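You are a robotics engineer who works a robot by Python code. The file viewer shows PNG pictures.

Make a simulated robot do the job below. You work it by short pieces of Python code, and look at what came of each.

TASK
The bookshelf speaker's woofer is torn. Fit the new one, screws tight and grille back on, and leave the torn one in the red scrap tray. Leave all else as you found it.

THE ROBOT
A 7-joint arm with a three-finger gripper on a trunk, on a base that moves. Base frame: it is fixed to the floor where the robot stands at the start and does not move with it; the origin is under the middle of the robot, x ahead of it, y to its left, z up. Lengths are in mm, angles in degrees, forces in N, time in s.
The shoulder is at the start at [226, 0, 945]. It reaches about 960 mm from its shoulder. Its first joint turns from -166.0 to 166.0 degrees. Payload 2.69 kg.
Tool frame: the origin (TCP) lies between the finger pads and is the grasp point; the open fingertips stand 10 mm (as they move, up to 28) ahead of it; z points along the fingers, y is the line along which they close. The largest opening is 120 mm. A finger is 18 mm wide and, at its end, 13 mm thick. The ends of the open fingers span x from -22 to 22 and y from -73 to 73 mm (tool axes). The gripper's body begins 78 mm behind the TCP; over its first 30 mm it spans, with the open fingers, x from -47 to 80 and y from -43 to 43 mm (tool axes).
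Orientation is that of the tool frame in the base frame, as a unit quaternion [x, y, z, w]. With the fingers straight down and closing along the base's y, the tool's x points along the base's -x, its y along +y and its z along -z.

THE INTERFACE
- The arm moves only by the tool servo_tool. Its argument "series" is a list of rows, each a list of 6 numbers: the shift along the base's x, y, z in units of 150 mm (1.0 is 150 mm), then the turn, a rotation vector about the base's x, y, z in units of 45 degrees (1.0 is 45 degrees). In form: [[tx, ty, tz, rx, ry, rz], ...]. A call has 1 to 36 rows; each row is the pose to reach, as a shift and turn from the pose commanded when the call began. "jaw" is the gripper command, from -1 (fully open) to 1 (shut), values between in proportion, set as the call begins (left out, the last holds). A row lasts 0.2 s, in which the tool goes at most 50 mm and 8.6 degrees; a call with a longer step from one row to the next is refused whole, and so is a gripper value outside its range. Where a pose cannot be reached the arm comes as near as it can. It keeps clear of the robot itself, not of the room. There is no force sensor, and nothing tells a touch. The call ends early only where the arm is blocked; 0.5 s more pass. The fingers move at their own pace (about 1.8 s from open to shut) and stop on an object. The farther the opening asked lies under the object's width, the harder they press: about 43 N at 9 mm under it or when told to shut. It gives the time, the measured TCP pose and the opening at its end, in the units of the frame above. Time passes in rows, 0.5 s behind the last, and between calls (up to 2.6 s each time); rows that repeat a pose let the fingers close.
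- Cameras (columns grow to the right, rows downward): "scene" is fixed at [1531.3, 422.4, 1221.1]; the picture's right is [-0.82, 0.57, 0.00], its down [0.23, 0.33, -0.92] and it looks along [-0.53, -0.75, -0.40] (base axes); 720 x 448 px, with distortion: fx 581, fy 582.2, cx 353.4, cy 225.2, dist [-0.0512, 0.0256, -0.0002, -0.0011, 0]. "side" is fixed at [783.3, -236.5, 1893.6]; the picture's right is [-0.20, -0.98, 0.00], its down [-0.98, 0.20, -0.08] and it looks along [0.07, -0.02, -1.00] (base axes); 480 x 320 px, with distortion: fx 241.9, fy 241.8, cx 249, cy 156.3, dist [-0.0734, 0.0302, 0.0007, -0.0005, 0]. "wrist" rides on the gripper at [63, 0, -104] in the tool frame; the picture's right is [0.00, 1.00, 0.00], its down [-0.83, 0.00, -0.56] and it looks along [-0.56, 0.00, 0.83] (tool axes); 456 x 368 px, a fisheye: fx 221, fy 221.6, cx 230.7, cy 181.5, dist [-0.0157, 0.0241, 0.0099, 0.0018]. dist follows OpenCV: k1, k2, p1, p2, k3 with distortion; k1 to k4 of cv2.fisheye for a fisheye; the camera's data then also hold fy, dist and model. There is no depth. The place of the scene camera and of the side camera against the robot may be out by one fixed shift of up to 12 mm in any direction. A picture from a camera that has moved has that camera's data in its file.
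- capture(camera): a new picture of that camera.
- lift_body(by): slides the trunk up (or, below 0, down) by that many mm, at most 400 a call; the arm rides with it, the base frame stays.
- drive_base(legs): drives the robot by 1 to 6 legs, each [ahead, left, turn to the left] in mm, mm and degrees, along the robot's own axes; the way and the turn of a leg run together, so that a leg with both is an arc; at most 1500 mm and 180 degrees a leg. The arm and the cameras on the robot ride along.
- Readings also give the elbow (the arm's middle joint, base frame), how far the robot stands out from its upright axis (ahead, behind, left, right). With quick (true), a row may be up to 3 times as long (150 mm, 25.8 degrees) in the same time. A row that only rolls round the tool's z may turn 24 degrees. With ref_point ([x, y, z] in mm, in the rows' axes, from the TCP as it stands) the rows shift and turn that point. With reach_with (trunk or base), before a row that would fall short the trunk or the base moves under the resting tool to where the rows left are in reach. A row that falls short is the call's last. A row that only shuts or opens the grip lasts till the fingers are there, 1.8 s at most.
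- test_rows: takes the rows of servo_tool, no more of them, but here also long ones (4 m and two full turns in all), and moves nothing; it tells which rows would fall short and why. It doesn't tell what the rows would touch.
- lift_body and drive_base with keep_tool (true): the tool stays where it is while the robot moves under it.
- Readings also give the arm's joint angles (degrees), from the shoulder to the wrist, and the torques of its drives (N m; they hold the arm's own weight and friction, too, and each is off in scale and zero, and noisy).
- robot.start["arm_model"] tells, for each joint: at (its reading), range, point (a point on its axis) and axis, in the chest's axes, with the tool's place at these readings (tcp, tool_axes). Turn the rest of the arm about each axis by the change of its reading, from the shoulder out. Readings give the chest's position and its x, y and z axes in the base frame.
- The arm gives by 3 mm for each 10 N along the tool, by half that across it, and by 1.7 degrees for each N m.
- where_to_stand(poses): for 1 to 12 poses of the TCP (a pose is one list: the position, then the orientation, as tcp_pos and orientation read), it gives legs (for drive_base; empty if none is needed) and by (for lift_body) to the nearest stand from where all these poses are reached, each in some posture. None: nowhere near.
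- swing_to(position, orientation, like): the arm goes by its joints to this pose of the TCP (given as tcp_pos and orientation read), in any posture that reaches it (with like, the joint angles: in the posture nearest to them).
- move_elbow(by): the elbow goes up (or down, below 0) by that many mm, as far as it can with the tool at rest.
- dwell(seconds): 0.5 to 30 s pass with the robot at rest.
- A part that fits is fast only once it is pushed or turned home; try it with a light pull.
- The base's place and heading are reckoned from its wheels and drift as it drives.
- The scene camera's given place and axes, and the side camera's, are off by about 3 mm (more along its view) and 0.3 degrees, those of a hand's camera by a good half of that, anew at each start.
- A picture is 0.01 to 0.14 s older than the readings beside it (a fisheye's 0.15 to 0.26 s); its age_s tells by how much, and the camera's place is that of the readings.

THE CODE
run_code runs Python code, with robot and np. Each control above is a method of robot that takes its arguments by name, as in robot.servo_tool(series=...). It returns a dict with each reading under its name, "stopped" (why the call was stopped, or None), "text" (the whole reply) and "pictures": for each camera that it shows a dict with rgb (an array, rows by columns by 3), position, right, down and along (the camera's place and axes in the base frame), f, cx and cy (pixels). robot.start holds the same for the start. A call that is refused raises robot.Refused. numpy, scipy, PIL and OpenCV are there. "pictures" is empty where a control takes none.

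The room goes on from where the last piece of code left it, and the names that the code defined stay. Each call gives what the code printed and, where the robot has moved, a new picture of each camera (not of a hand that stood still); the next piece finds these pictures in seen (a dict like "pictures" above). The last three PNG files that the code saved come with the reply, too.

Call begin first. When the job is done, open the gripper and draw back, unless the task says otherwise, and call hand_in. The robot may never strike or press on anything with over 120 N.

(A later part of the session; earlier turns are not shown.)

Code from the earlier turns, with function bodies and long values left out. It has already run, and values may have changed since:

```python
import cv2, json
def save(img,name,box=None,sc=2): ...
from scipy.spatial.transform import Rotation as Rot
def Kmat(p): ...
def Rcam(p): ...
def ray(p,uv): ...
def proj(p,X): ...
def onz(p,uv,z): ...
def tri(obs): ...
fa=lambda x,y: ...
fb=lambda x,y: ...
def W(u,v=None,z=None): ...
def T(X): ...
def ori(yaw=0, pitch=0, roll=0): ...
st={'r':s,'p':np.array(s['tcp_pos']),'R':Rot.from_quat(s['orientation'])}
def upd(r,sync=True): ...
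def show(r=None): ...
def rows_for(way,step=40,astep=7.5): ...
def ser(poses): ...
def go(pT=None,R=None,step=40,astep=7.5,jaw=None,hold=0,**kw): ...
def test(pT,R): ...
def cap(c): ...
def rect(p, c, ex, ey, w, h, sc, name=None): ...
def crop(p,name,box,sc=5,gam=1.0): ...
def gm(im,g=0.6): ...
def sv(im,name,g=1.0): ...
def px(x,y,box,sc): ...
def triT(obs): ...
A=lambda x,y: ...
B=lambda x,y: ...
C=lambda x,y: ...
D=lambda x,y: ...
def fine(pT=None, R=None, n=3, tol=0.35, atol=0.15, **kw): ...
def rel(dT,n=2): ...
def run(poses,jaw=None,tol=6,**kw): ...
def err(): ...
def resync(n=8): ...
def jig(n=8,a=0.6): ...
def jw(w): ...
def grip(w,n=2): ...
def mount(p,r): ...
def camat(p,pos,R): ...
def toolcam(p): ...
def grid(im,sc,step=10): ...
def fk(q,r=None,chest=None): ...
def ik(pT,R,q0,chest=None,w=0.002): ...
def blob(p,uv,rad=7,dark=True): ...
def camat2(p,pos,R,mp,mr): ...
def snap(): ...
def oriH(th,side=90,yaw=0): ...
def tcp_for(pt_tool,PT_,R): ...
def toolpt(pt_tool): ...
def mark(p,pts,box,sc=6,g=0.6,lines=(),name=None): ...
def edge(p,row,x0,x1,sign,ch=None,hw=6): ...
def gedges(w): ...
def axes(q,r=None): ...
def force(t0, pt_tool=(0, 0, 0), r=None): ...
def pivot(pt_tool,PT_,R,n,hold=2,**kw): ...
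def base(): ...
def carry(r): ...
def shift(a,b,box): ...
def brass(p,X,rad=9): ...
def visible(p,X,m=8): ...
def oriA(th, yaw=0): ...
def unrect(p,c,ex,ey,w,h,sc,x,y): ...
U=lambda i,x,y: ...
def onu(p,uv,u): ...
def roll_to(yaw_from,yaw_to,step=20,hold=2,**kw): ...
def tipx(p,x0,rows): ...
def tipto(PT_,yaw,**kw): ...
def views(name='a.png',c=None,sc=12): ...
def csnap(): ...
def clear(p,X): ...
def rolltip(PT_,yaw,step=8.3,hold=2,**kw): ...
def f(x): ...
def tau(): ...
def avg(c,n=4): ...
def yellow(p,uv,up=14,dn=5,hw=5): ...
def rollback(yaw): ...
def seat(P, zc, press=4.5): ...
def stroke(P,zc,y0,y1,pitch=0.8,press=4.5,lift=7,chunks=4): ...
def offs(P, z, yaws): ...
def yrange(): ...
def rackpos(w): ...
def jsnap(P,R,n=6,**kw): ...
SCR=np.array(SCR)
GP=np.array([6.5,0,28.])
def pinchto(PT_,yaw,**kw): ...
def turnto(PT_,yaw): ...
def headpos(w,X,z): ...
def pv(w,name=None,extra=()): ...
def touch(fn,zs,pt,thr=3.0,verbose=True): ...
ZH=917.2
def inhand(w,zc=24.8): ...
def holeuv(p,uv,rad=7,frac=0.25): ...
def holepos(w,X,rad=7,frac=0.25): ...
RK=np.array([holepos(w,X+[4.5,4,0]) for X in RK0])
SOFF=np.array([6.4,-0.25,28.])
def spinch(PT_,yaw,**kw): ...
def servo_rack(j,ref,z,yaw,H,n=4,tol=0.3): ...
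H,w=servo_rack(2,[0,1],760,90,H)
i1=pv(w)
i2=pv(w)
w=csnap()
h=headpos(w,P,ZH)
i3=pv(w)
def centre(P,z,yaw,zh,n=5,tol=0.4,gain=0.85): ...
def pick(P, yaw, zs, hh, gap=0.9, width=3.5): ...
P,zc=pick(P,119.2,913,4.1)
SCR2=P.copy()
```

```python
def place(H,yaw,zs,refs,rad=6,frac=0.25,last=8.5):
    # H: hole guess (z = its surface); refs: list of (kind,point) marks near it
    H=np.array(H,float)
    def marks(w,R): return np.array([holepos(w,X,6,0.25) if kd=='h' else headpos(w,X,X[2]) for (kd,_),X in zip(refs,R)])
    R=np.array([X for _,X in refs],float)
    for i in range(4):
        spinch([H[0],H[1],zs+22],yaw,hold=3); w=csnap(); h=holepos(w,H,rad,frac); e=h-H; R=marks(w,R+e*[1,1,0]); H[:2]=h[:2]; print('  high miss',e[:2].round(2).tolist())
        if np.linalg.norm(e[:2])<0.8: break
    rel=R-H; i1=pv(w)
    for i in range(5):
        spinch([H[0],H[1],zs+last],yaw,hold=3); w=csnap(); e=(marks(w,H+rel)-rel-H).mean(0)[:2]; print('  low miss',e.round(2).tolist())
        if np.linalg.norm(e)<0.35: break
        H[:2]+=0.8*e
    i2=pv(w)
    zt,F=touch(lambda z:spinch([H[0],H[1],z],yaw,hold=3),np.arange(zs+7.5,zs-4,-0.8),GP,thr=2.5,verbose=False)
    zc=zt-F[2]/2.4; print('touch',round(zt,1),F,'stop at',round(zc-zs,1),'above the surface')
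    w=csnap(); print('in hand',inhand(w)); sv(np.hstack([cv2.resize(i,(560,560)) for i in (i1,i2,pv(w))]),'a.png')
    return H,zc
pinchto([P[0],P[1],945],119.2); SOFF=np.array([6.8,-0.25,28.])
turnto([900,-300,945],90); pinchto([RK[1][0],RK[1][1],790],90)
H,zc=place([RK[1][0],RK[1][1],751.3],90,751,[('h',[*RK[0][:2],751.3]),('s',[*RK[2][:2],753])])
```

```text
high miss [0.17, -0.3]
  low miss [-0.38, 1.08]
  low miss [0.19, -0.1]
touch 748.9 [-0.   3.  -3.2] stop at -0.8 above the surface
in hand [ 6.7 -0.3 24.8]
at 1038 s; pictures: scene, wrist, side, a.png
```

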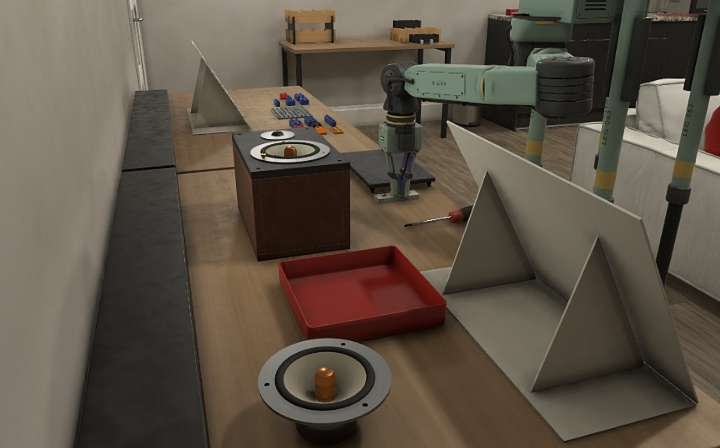

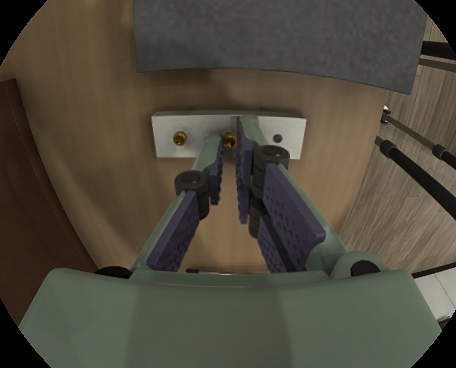

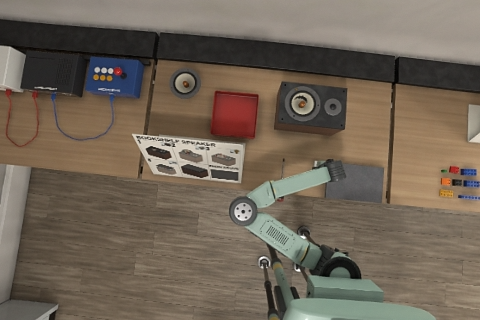

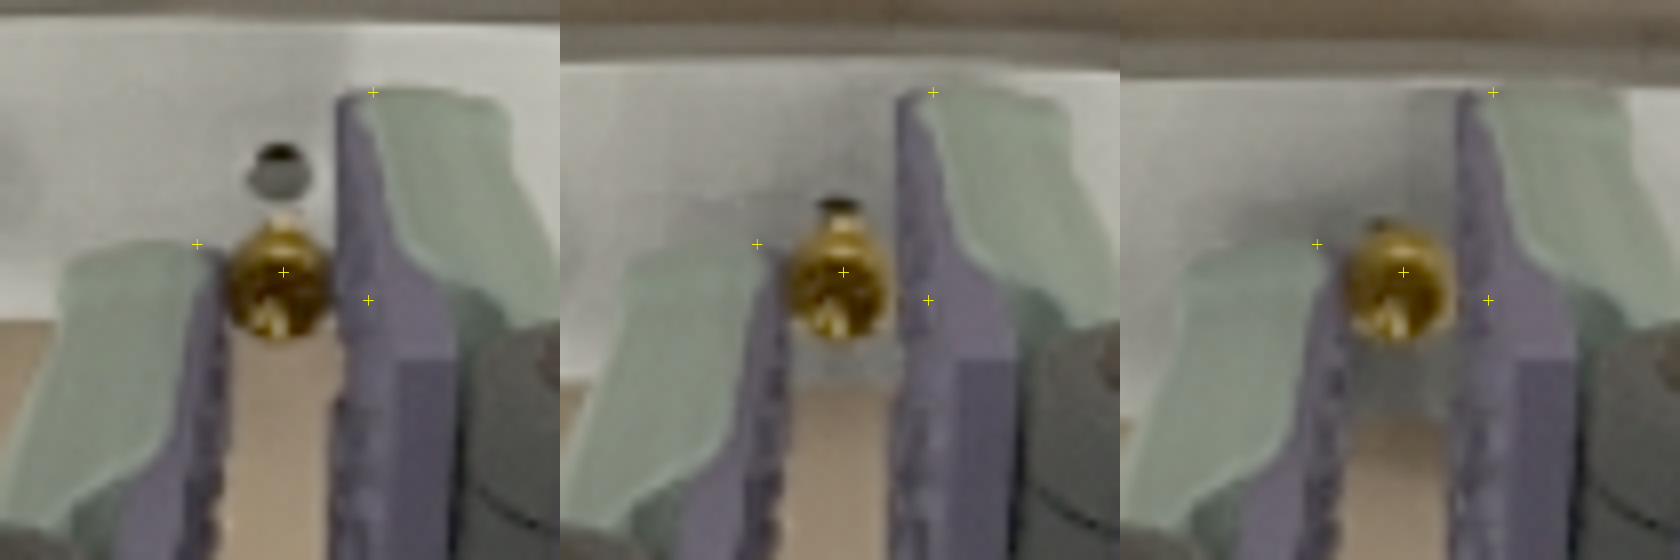

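```python
spinch([H[0],H[1],zc+0.8],90,hold=2); grip(14,4); spinch([H[0],H[1],765],90,step=4,hold=2); w=csnap(); pv(w,'b.png')
pinchto([900,-300,945],90); turnto([1120,-190,940],45)
P=SCR[1]+(SCR2-SCR[2])*[1,1,0]; print(P); print(test([P[0],P[1],945],ori(-0.8,0)))
turnto([P[0],P[1],935],-0.8); show()
P,zc=pick(P,-0.8,913,4.1); SCR1=P.copy(); show()
```

```text
[1189.8 -158.4  916. ]
every row is in reach
t 1046.6 T [1197.  -159.3  962.6] ypr [-0.3  0.2  0. ] grip 14.1 stopped None
   q [-31.4, 102.2, 82.4, 37.5, 88.4, 104.1, 173.2] tau [-0.01, 35.56, -4.04, -0.65, 0.01, 0.02, -0.07] elbowT [ 845.5 -152.5 1107.3]
  z 926 miss [-1.22, 0.39]
  z 926 miss [-1.09, 0.36]
  z 926 miss [-0.18, 0.24]
  z 921 miss [-1.08, 0.75]
  z 921 miss [0.47, -0.74]
  z 921 miss [-0.05, 0.42]
touch 911.8000000000003 [-0.9 -0.3 -3.4] surface 913.2
  z 914.1 miss [0.66, 0.63]
  z 914.1 miss [0.26, -0.34]
grip 9.0 [-0.1  0.  -0. ]
  lift 2.5 9.0 [ 0.1  0.  -1. ]
  lift 4.5 9.0 [ 0.6  0.2 -0.1]
  lift 8 9.0 [ 0.3 -0.  -1.1]
in hand [ 6.7 -0.3 24.8]
t 1066.9 T [1193.4 -157.   949.2] ypr [-0.1  0.3  0.2] grip 9.0 stopped None
   q [-33.3, 101.1, 82.5, 41.0, 88.3, 103.0, 171.6] tau [0.7, 34.39, -4.56, -0.71, -0.03, 0.02, -0.08] elbowT [ 841.1 -142.1 1103. ]
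at 1067 s; pictures: scene, wrist, side, b.png, a.png
```

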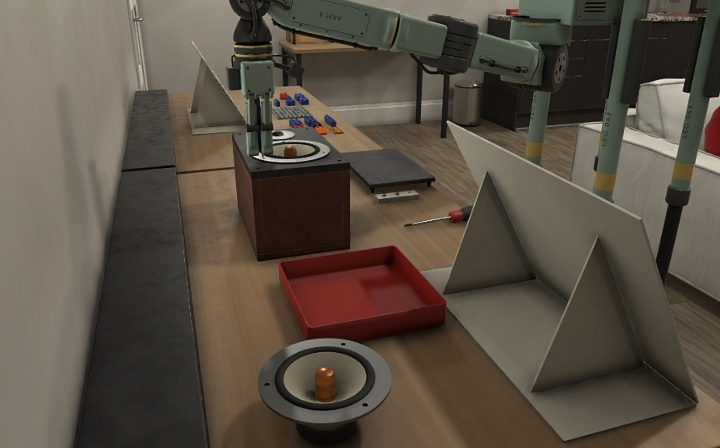

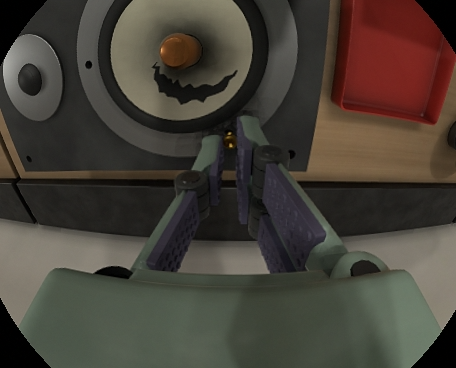

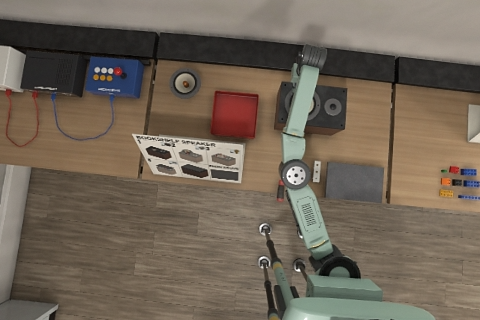

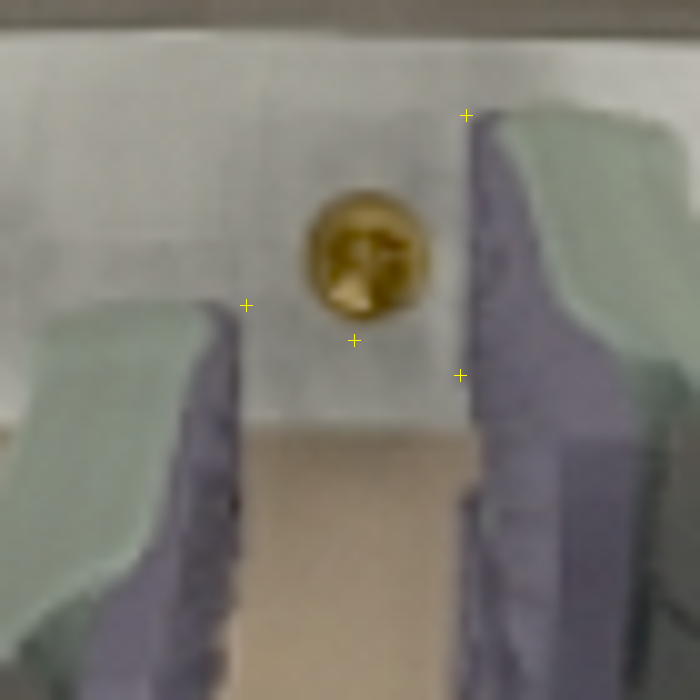

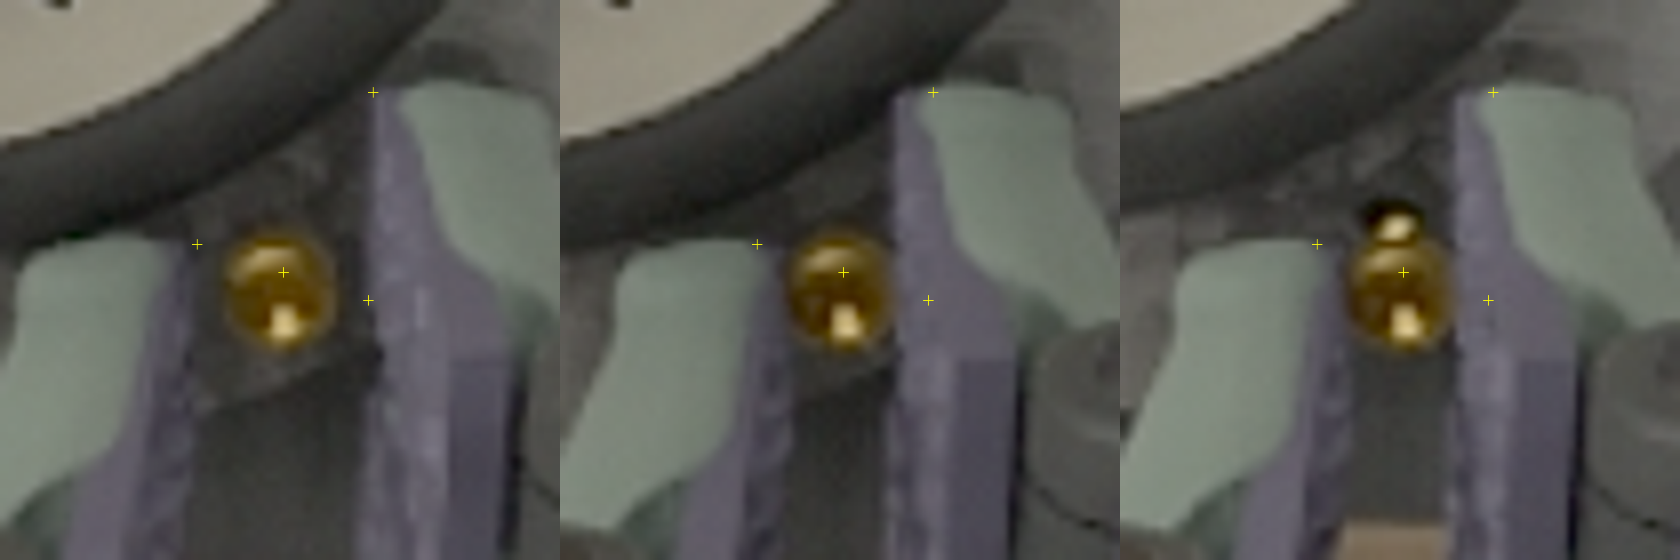

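```python
pinchto([P[0],P[1],935],-0.8); SOFF=np.array([6.4,-0.25,28.])
turnto([1100,-200,945],45); turnto([900,-300,945],90); pinchto([RK[0][0],RK[0][1],790],90); show()
H,zc=place([RK[0][0],RK[0][1],751.3],90,751,[('s',[*RK[1][:2],753]),('s',[*RK[2][:2],753])])
```

```text
t 1072.5 T [ 828.7 -304.1  817.7] ypr [90.7 -0.1 -0.1] grip 9.0 stopped None
   q [-71.4, 100.9, 88.9, 141.8, 82.4, 82.1, 19.3] tau [0.32, 16.04, -6.41, -2.17, -0.18, 0.21, -0.03] elbowT [ 672.6   19.8 1098.7]
  high miss [1.07, -1.55]
  high miss [0.43, 0.19]
  low miss [-0.7, 0.27]
  low miss [0.18, -0.04]
touch 748.9 [ 0.  -0.6 -2.9] stop at -0.9 above the surface
in hand [ 6.1 -0.2 24.8]
at 1088 s; pictures: scene, wrist, side, a.png
```

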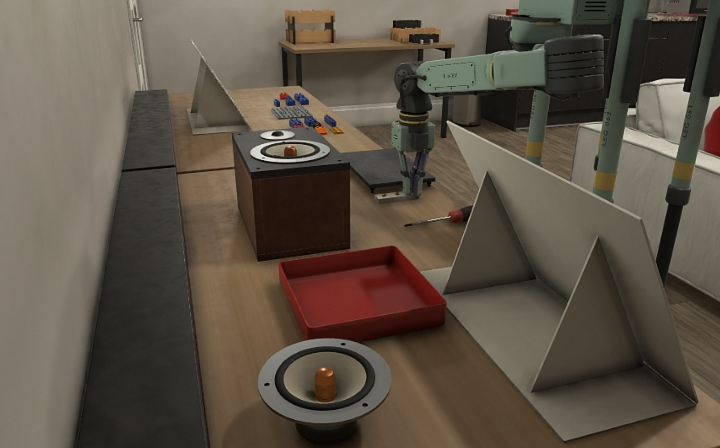

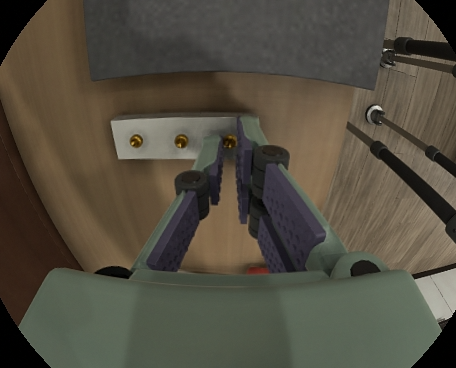

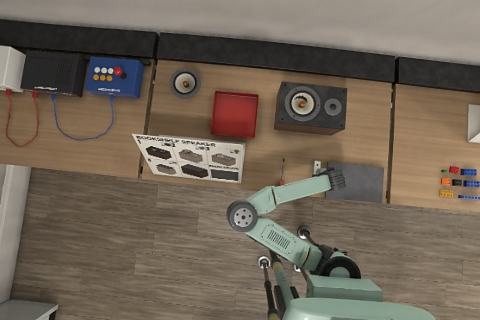

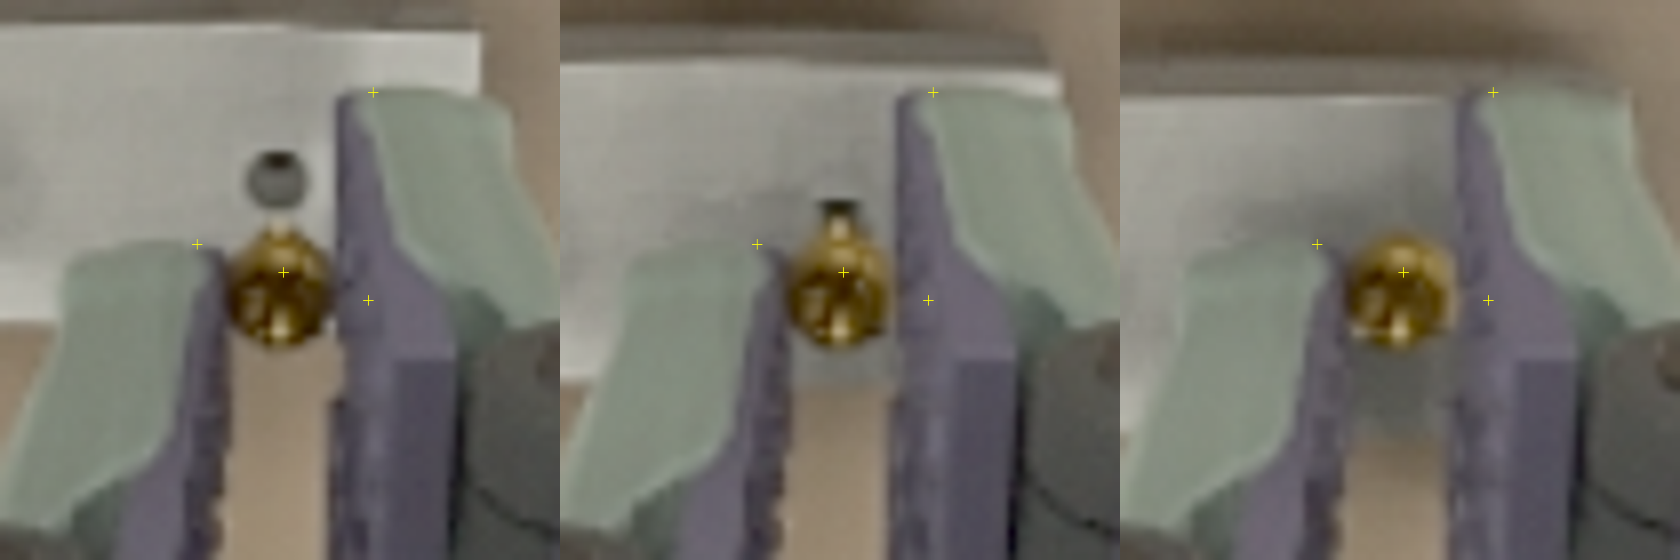

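```python
spinch([H[0],H[1],zc+0.8],90,hold=2); grip(14,4); spinch([H[0],H[1],765],90,step=4,hold=2); w=csnap()
pinchto([900,-300,950],90,jaw=-1)
C0=np.array([1130.5,-190.5])
PV=[]
PV.append(jsnap([C0[0],C0[1],955],ori(90,0),n=4))
PV.append(jsnap([C0[0],C0[1],955],ori(180,0),n=4))
PV.append(jsnap([C0[0]-50,C0[1],965],ori(180,0),n=4))
PV.append(jsnap([C0[0]-10,C0[1],945],ori(180,0),n=4))
PV.append(jsnap([C0[0]-30,C0[1],965],oriA(40),n=4)); st['yaw']=180
sv(np.vstack([np.hstack([crop(p,None,(130,20,330,220),4,0.7) for p in PV[:2]]),np.hstack([crop(p,None,(130,0,330,200),4,0.7) for p in (PV[2],PV[4])])]),'a.png')
```

```text
at 1112 s; pictures: scene, wrist, side, a.png
```

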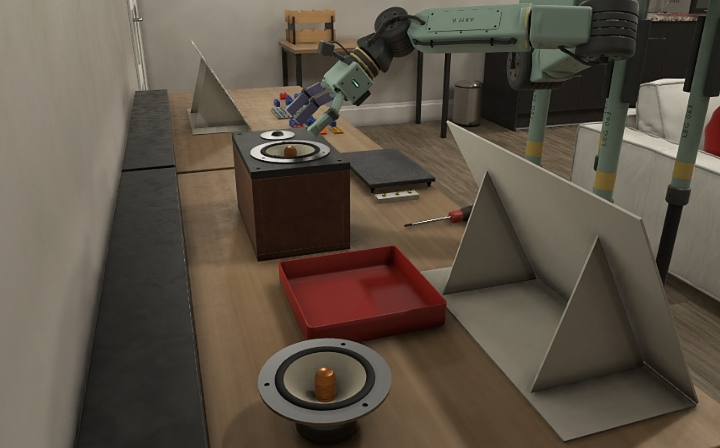

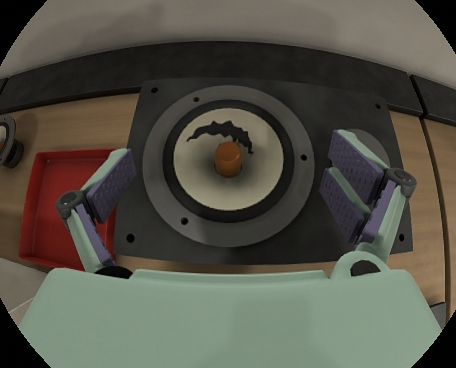

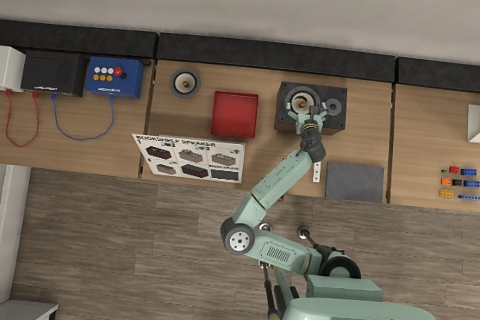

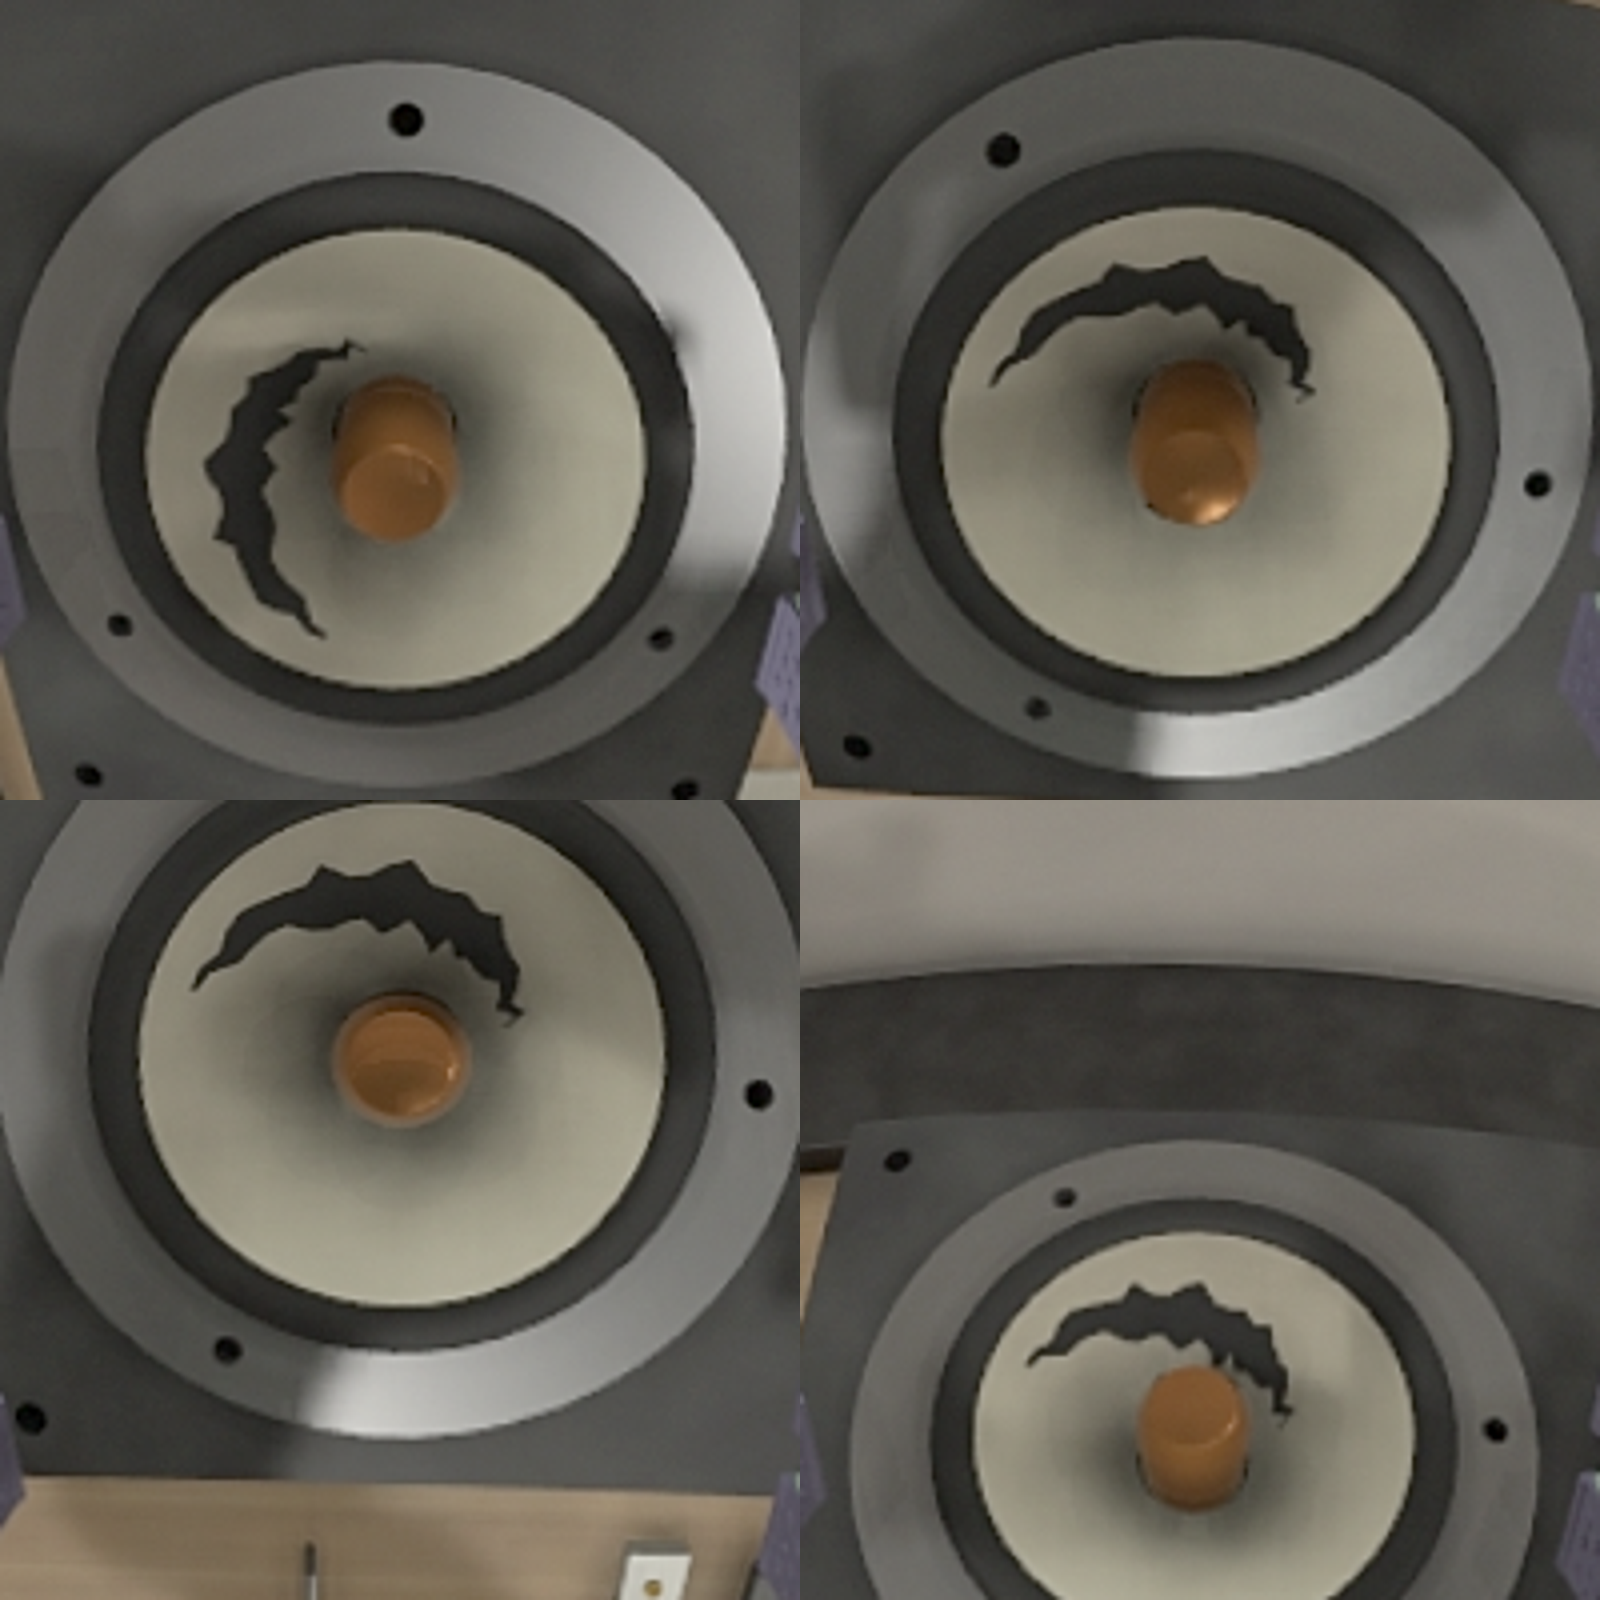

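```python
V0=lambda x,y:(PV[0],px(x,y,(130,20),4)); V1=lambda x,y:(PV[1],px(x-800,y,(130,20),4)); V2=lambda x,y:(PV[2],px(x,y-800,(130,0),4)); V4=lambda x,y:(PV[4],px(x-800,y-800,(130,0),4))
FH=[]
for ob in ([V0(406,119),V1(1537,484),V2(758,1094),V4(1496,1431)],[V0(119,625),V1(1003,150),V4(1064,1198)],[V0(660,638),V1(1038,708),V2(228,1350)]):
    X,e=triT(ob); FH.append(X); print(X,e)
FH=np.array(FH); Cw=FH.mean(0); print('centre',Cw,np.linalg.norm(FH-Cw,axis=1))
for nm,ob in [('tear end',[V0(325,637),V1(991,386),V2(192,991),V4(1028,1364)]),('peak',[V0(204,465),V1(1203,256),V2(411,860),V4(1201,1283)]),('inner',[V0(292,420),V1(1230,330),V2(433,953),V4(1219,1366)]),('hook',[V0(349,341),V1(1313,390),V2(524,1012),V4(1293,1411)]),
  ('plug top',[V0(394,493),V1(1194,477),V2(401,1065),V4(1193,1404)]),('plug base',[V0(393,425),V1(1194,408),V4(1192,1467)])]:
    X,e=triT(ob); print(nm,X,'r',np.linalg.norm(X[:2]-Cw[:2]).round(1),e)
```

```text
[1130.5 -255.   911.8] [array([-0.2, -0. ]), array([ 0. , -0.4]), array([0.2, 0.9]), array([-0.2, -0.2])]
[1188.4 -157.7  911.7] [array([ 0.3, -0.1]), array([-0.1, -0.2]), array([ 0. , -0.2])]
[1075.7 -156.6  912.7] [array([-0.1,  0.4]), array([ 0.3, -0.5]), array([0. , 0.6])]
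centre [1131.5 -189.8  912.1] [65.2 65.3 64.9]
tear end [1145.4 -152.5  907.8] r 39.7 [array([0.1, 0.1]), array([ 0.3, -0.2]), array([0.1, 0. ]), array([-0.3, -0. ])]
peak [1168.4 -190.6  905. ] r 36.9 [array([-0.1, -0.3]), array([ 0.1, -0.1]), array([-0.2,  0.5]), array([-0.2, -0.3])]
inner [1152.1 -195.4  893.9] r 21.3 [array([ 0.1, -0. ]), array([-0.5, -0.1]), array([0.3, 0. ]), array([ 0.1, -0.1])]
hook [1140.7 -212.4  894.9] r 24.4 [array([-0.3, -0.4]), array([ 0.1, -0.1]), array([-0.4,  0.6]), array([-0.1, -0.3])]
plug top [1131.5 -189.7  917.7] r 0.1 [array([-0.1,  0.5]), array([ 0.3, -0.2]), array([0.1, 0. ]), array([0.1, 0.3])]
plug base [1131.6 -189.3  880.3] r 0.5 [array([0.5, 0.2]), array([ 0.3, -0.4]), array([-0. , -0.2])]
at 1112 s; pictures: none, as the robot has not moved
```

```python
go([1000,-220,1000],ori(180,0)); go([900,-280,1000],ori(120,0)); st['yaw']=120
carry(robot.drive_base(legs=[[105,160,0]]))
def boardgap(r=None):
    r=r or st['r']; p,R,pts=fk(r['joint angles'],r); A=T(pts); segs=[(A[1],A[3]),(A[3],A[5]),(A[5],T(p))]
    B=np.array([[u,v,z] for v in np.arange(35,461,15.) for u,z in [(921,1005),(890,952),(860,900)]])
    return [round(float(min(np.linalg.norm(B-(a+(b-a)*t),axis=1).min() for t in np.linspace(0,1,25)))) for a,b in segs]
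print(boardgap())
go([1131,-190,990],ori(120,0),jaw=jw(40)); jig(6); show(); print(boardgap())
def flange(w,C,ang0,z,rad=6):
    out=[]
    for k in range(3):
        a=np.radians(ang0+120*k); X=np.array([C[0]+65*np.cos(a),C[1]+65*np.sin(a),z])
        out.append(holepos(w,X,rad,0.3) if clear2(w,X) else np.full(3,np.nan))
    return np.array(out)
def clear2(p,X):
    u,v=proj(p,W(X)); return 12<u<444 and 10<v<258
go([1131,-190,965],ori(120,0),hold=3); w=csnap()
sv(grid(rect(w,[1131,-190,912.3],[0,-1,0],[-1,0,0],200,200,5),5,10),'a.png',0.7)
```

```text
t 1117.3 T [1004.6 -117.6 1001. ] ypr [121.1   0.6  -0.1] grip 119.9 stopped None
   q [-67.1, 106.3, 65.7, 119.1, 63.6, 102.6, 0.7] tau [0.42, 19.0, -7.1, -4.07, 0.01, 0.08, -0.09] elbowT [ 791.   162.8 1143.2]
base [ 405.9 -145.9] -17.2 chest z 1030.6 [-607.0, 6.0]
[189, 179, 174]
resync [-0.7  0.3 -1. ] [ 0.1 -0.   0. ]
t 1121.5 T [1130.9 -190.   988.9] ypr [120.    0.1  -0.1] grip 40.2 stopped None
   q [-45.1, 107.9, 77.1, 95.6, 70.8, 100.4, 5.9] tau [0.59, 23.56, -8.49, -3.55, -0.09, 0.11, -0.05] elbowT [ 896.2   74.  1148.1]
[142, 146, 308]
at 1122 s; pictures: scene, wrist, side, a.png
```

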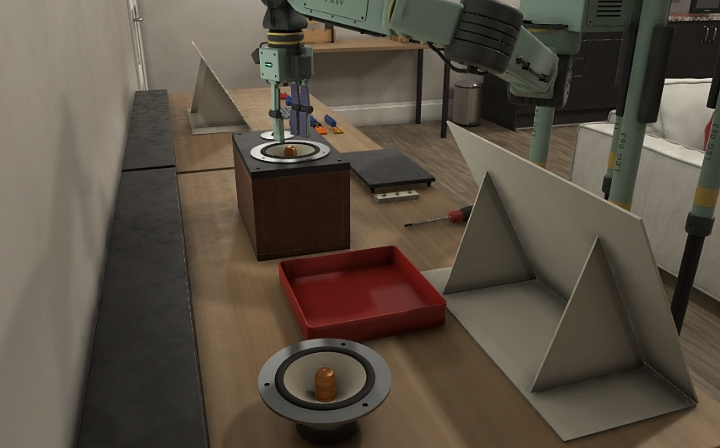

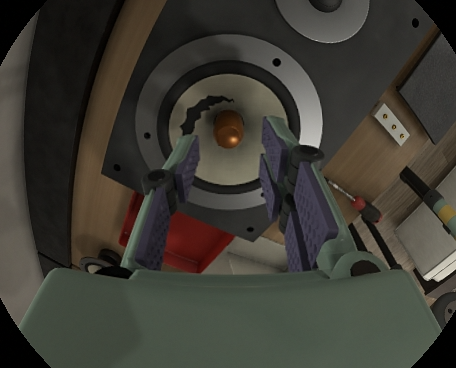

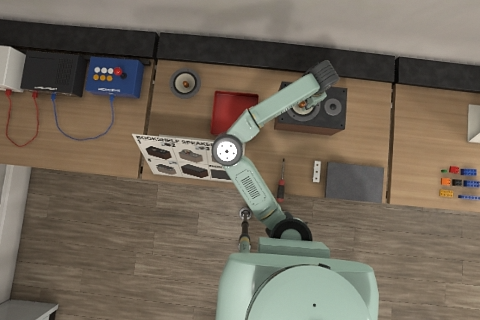

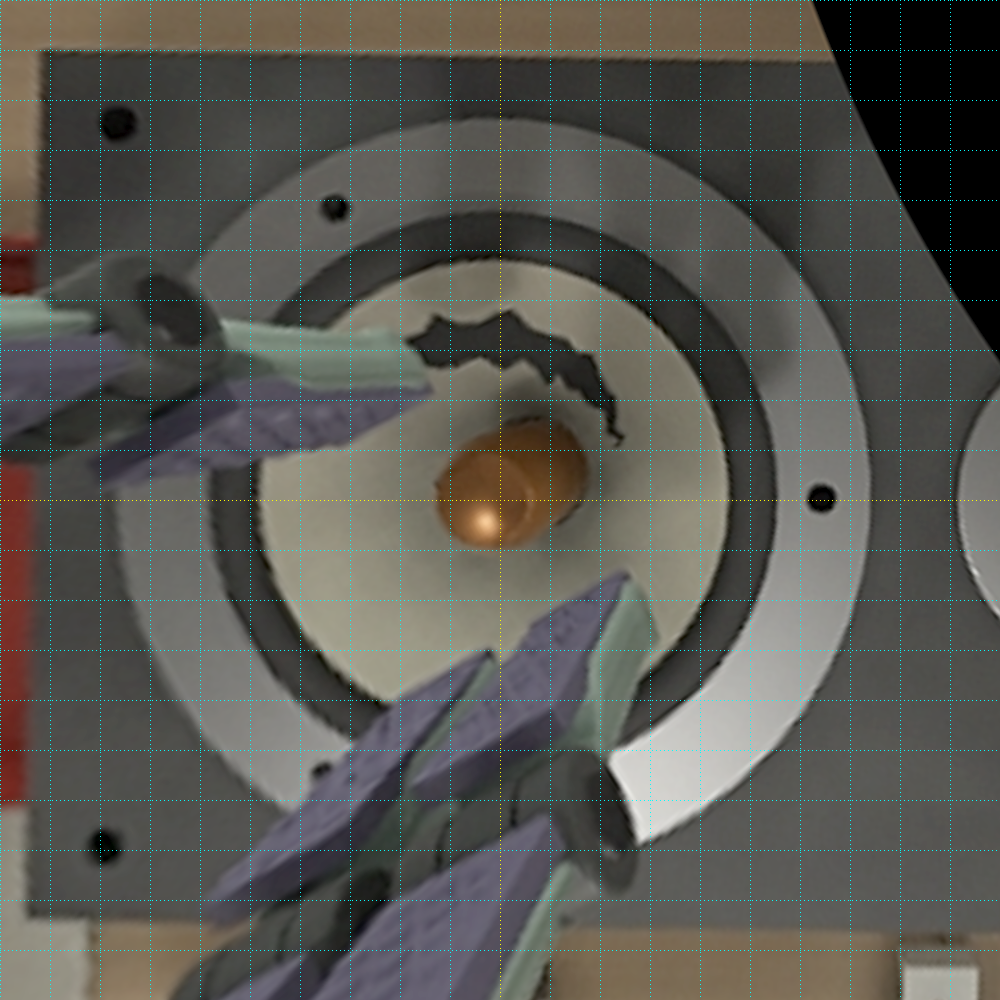

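```python
def elbow_up(zmin=1185):
    z=T(st['r']['elbow'])[2]
    if z<zmin: st['r']=robot.move_elbow(by=float(min(1225-z,80)))
def safe(P,R=None,step=35,need=115,hold=0,rate=20,**kw):
    a=T(st['p']); b=np.array(P,float); n=int(np.ceil(np.linalg.norm(b-a)/step)) or 1; R0=st['R']; R=R or R0; dv=(R*R0.inv()).as_rotvec()
    for i in range(1,n+1):
        elbow_up(); go(a+(b-a)*i/n,Rot.from_rotvec(dv*i/n)*R0,step=rate,hold=hold if i==n else 0,**kw); g=boardgap()
        if min(g[:2])<need: show(); raise RuntimeError('near board %s'%g)
    return g
Cw=np.array([1132,-189.]); Rw=ori(120,0)
elbow_up(); print(safe([*Cw,948],Rw,jaw=jw(29),hold=3)); w=csnap(); i1=mark(w,[[*Cw,917.7]],(170,70,290,190),5,g=0.7); t1=tau()
for z in (940,936,934.5,933,932):
    go([*Cw,z],Rw,step=3,hold=3); F=force(t1,[0,0,28]); print(z,err(),F)
    if F[2]<-2.5: break
w=csnap(); i2=mark(w,[[*Cw,917.7]],(170,70,290,190),5,g=0.7); sv(np.hstack([i1,i2]),'a.png'); print(boardgap())
```

```text
[176, 182, 309]
940 (array([0.1, 0.5, 1.1]), array([0., 0., 0.])) [-0.1 -0.2 -0.8]
936 (array([ 0.5,  0.9, -0.1]), array([ 0.1, -0. ,  0. ])) [-0.2  0.   0.2]
934.5 (array([ 0. , -0.4,  0.5]), array([ 0.1, -0. ,  0. ])) [-0.2 -0.1 -0. ]
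933 (array([ 1.6,  0.8, -0.1]), array([ 0.1, -0. ,  0. ])) [-0.2  0.2  0.8]
932 (array([ 0.7, -0.2, -0.1]), array([ 0.1, -0. ,  0. ])) [-0.3  0.2  0.5]
[148, 151, 307]
at 1130 s; pictures: scene, wrist, side, a.png
```

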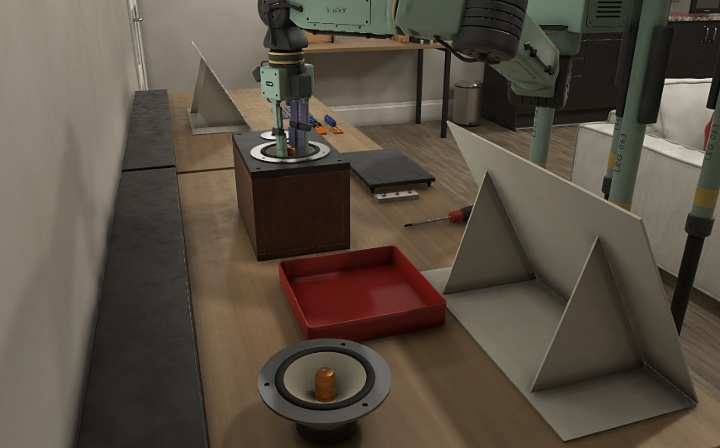

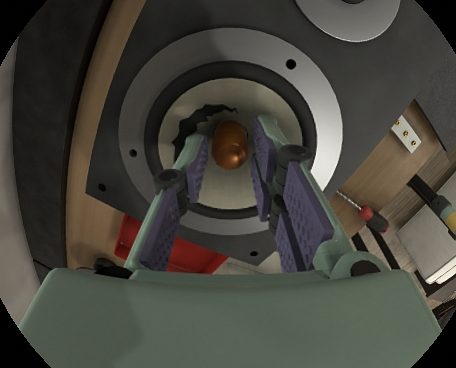

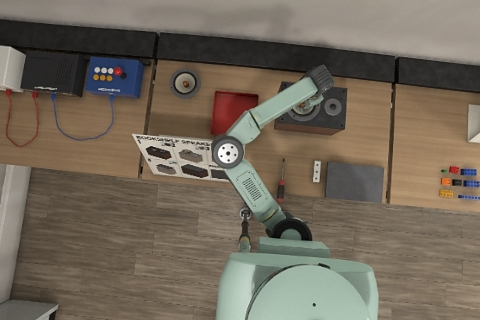

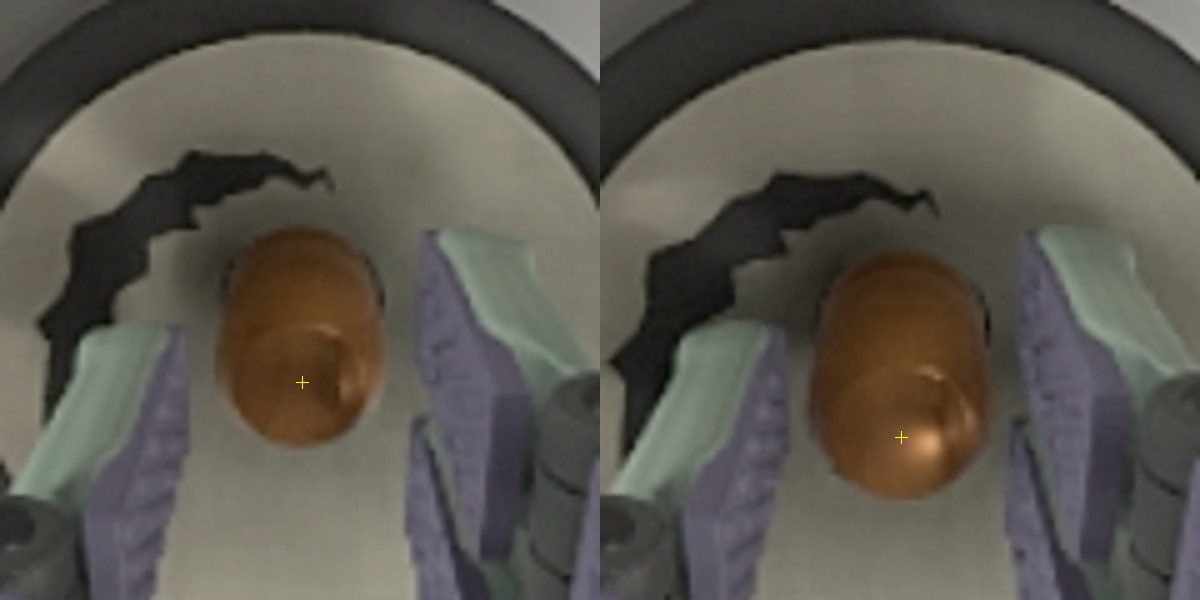

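```python
for z in np.arange(931,923,-1.):
    go([*Cw,z],Rw,step=3,hold=3); F=force(t1,[0,0,28]); print(z,err(),F)
    if F[2]<-2: break
ZG=z+2.2 if F[2]<-2 else 930
go([*Cw,ZG],Rw,hold=2); t1=tau(); grip(20,3); grip(0,4); print(ZG,st['r']['grip_width'],err(),force(t1,[0,0,28]))
w=csnap(); WG0=w; i1=mark(w,[],(110,20,350,260),3,g=0.7)
for dz in (2,4,7,11):
    go([*Cw,ZG+dz],Rw,step=1.5,hold=3); F=force(t1,[0,0,28]); print(dz,st['r']['grip_width'],err(),F)
    if F[2]>25: break
w=csnap(); i2=mark(w,[],(110,20,350,260),3,g=0.7); sv(np.hstack([i1,i2]),'a.png')
```

```text
931.0 (array([ 0.8, -0.2,  0.4]), array([ 0.1, -0. ,  0. ])) [-0.8  0.4 -1.3]
930.0 (array([ 0.8, -0.2,  1.4]), array([ 0.1, -0. ,  0. ])) [-0.6  0.2 -2. ]
929.0 (array([0.2, 0.6, 3.3]), array([0.1, 0.1, 0. ])) [-0.4 -0.1 -5. ]
931.2 23.3 (array([0.1, 0.7, 1.2]), array([ 0.1, -0.1, -0.2])) [-0.7 -0.   1.3]
2 23.3 (array([ 0.3,  0.7, -0.8]), array([ 0.1, -0. ,  0. ])) [0.1 0.2 6.8]
4 23.3 (array([ 1.9,  0.4, -1.1]), array([ 0.1, -0. ,  0. ])) [ 0.2 -0.2  7.8]
7 23.3 (array([ 0.8,  0.9, -2.4]), array([ 0.1, -0. ,  0. ])) [-0.1 -0.   8.2]
11 23.3 (array([-1.4, -0.4,  0.3]), array([ 0.1, -0. ,  0. ])) [-0.2  0.3  8.4]
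at 1141 s; pictures: scene, wrist, side, a.png
```

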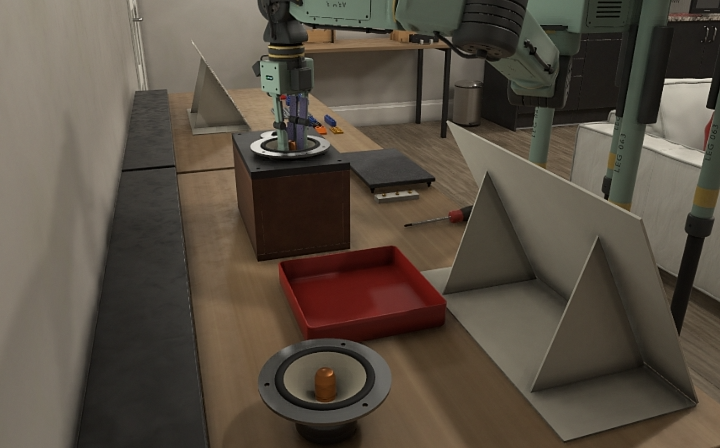

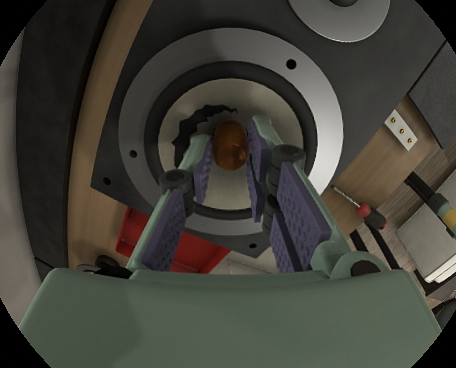

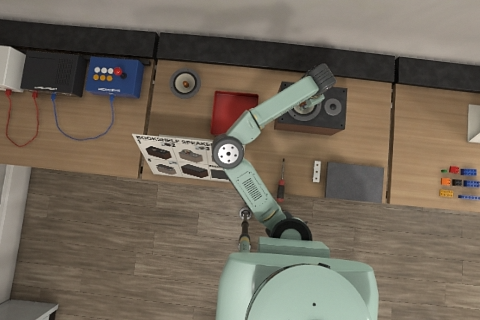

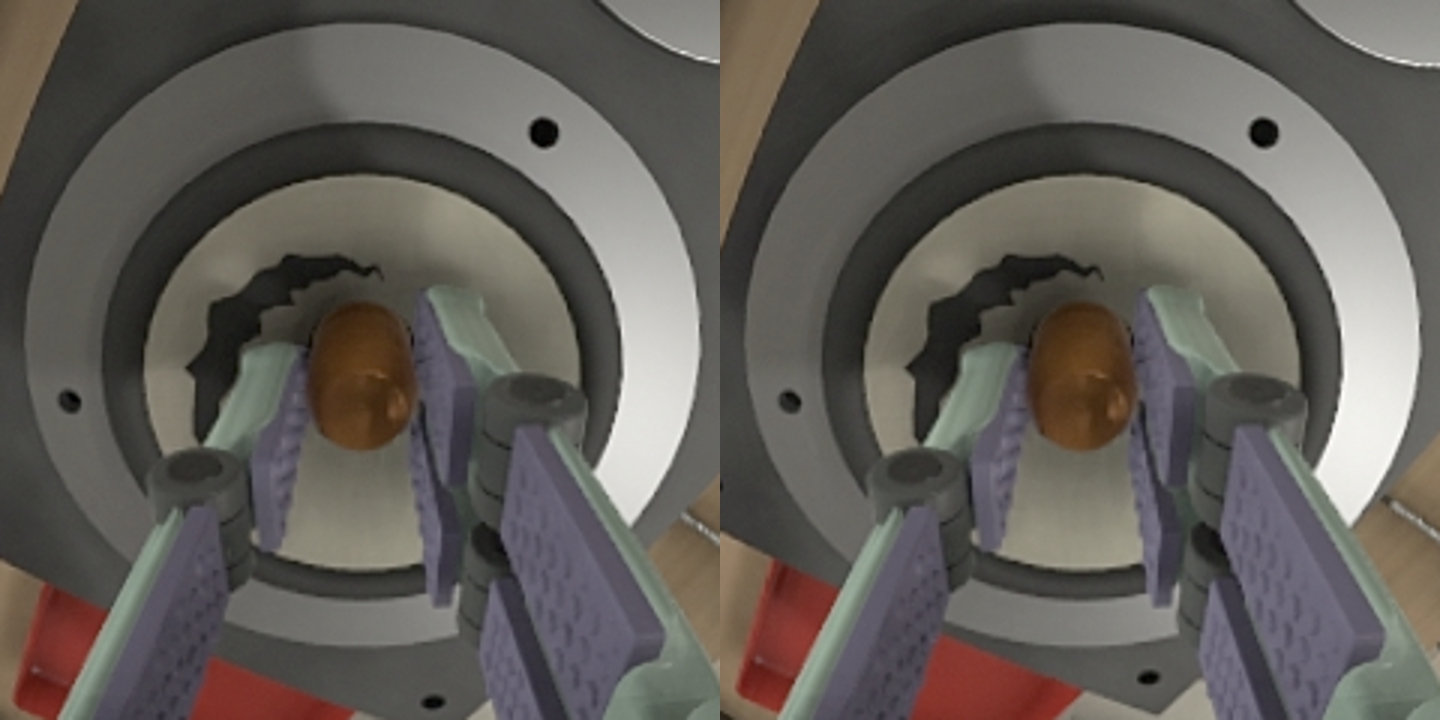

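```python
for dz in (25,45,70,95):
    go([*Cw,ZG+dz],Rw,step=6,hold=1); F=force(t1,[0,0,28]); print(dz,st['r']['grip_width'],err(),F)
    if F[2]>16: break
crop(cap('scene'),'a.png',(220,50,370,190),7,0.6);
w=csnap(); sv(grid(rect(w,[1100,50,745],[0,-1,0],[-1,0,0],500,400,2.5),2.5,50),'b.png',0.7)
```

```text
25 23.3 (array([-0.4,  0.5,  1.2]), array([ 0.1, -0. ,  0. ])) [ 0.2 -0.   7.3]
45 23.3 (array([-1.7, -0.3,  0.3]), array([ 0.1, -0. ,  0. ])) [0.1 0.2 7.9]
70 23.3 (array([-0.9, -0.6,  1. ]), array([ 0.1, -0. ,  0. ])) [ 0.2 -0.4  7.5]
95 23.3 (array([-1.4,  0.2,  0. ]), array([ 0.1, -0. ,  0. ])) [ 0.4 -0.2  7.8]
at 1146 s; pictures: scene, wrist, side, a.png, b.png
```

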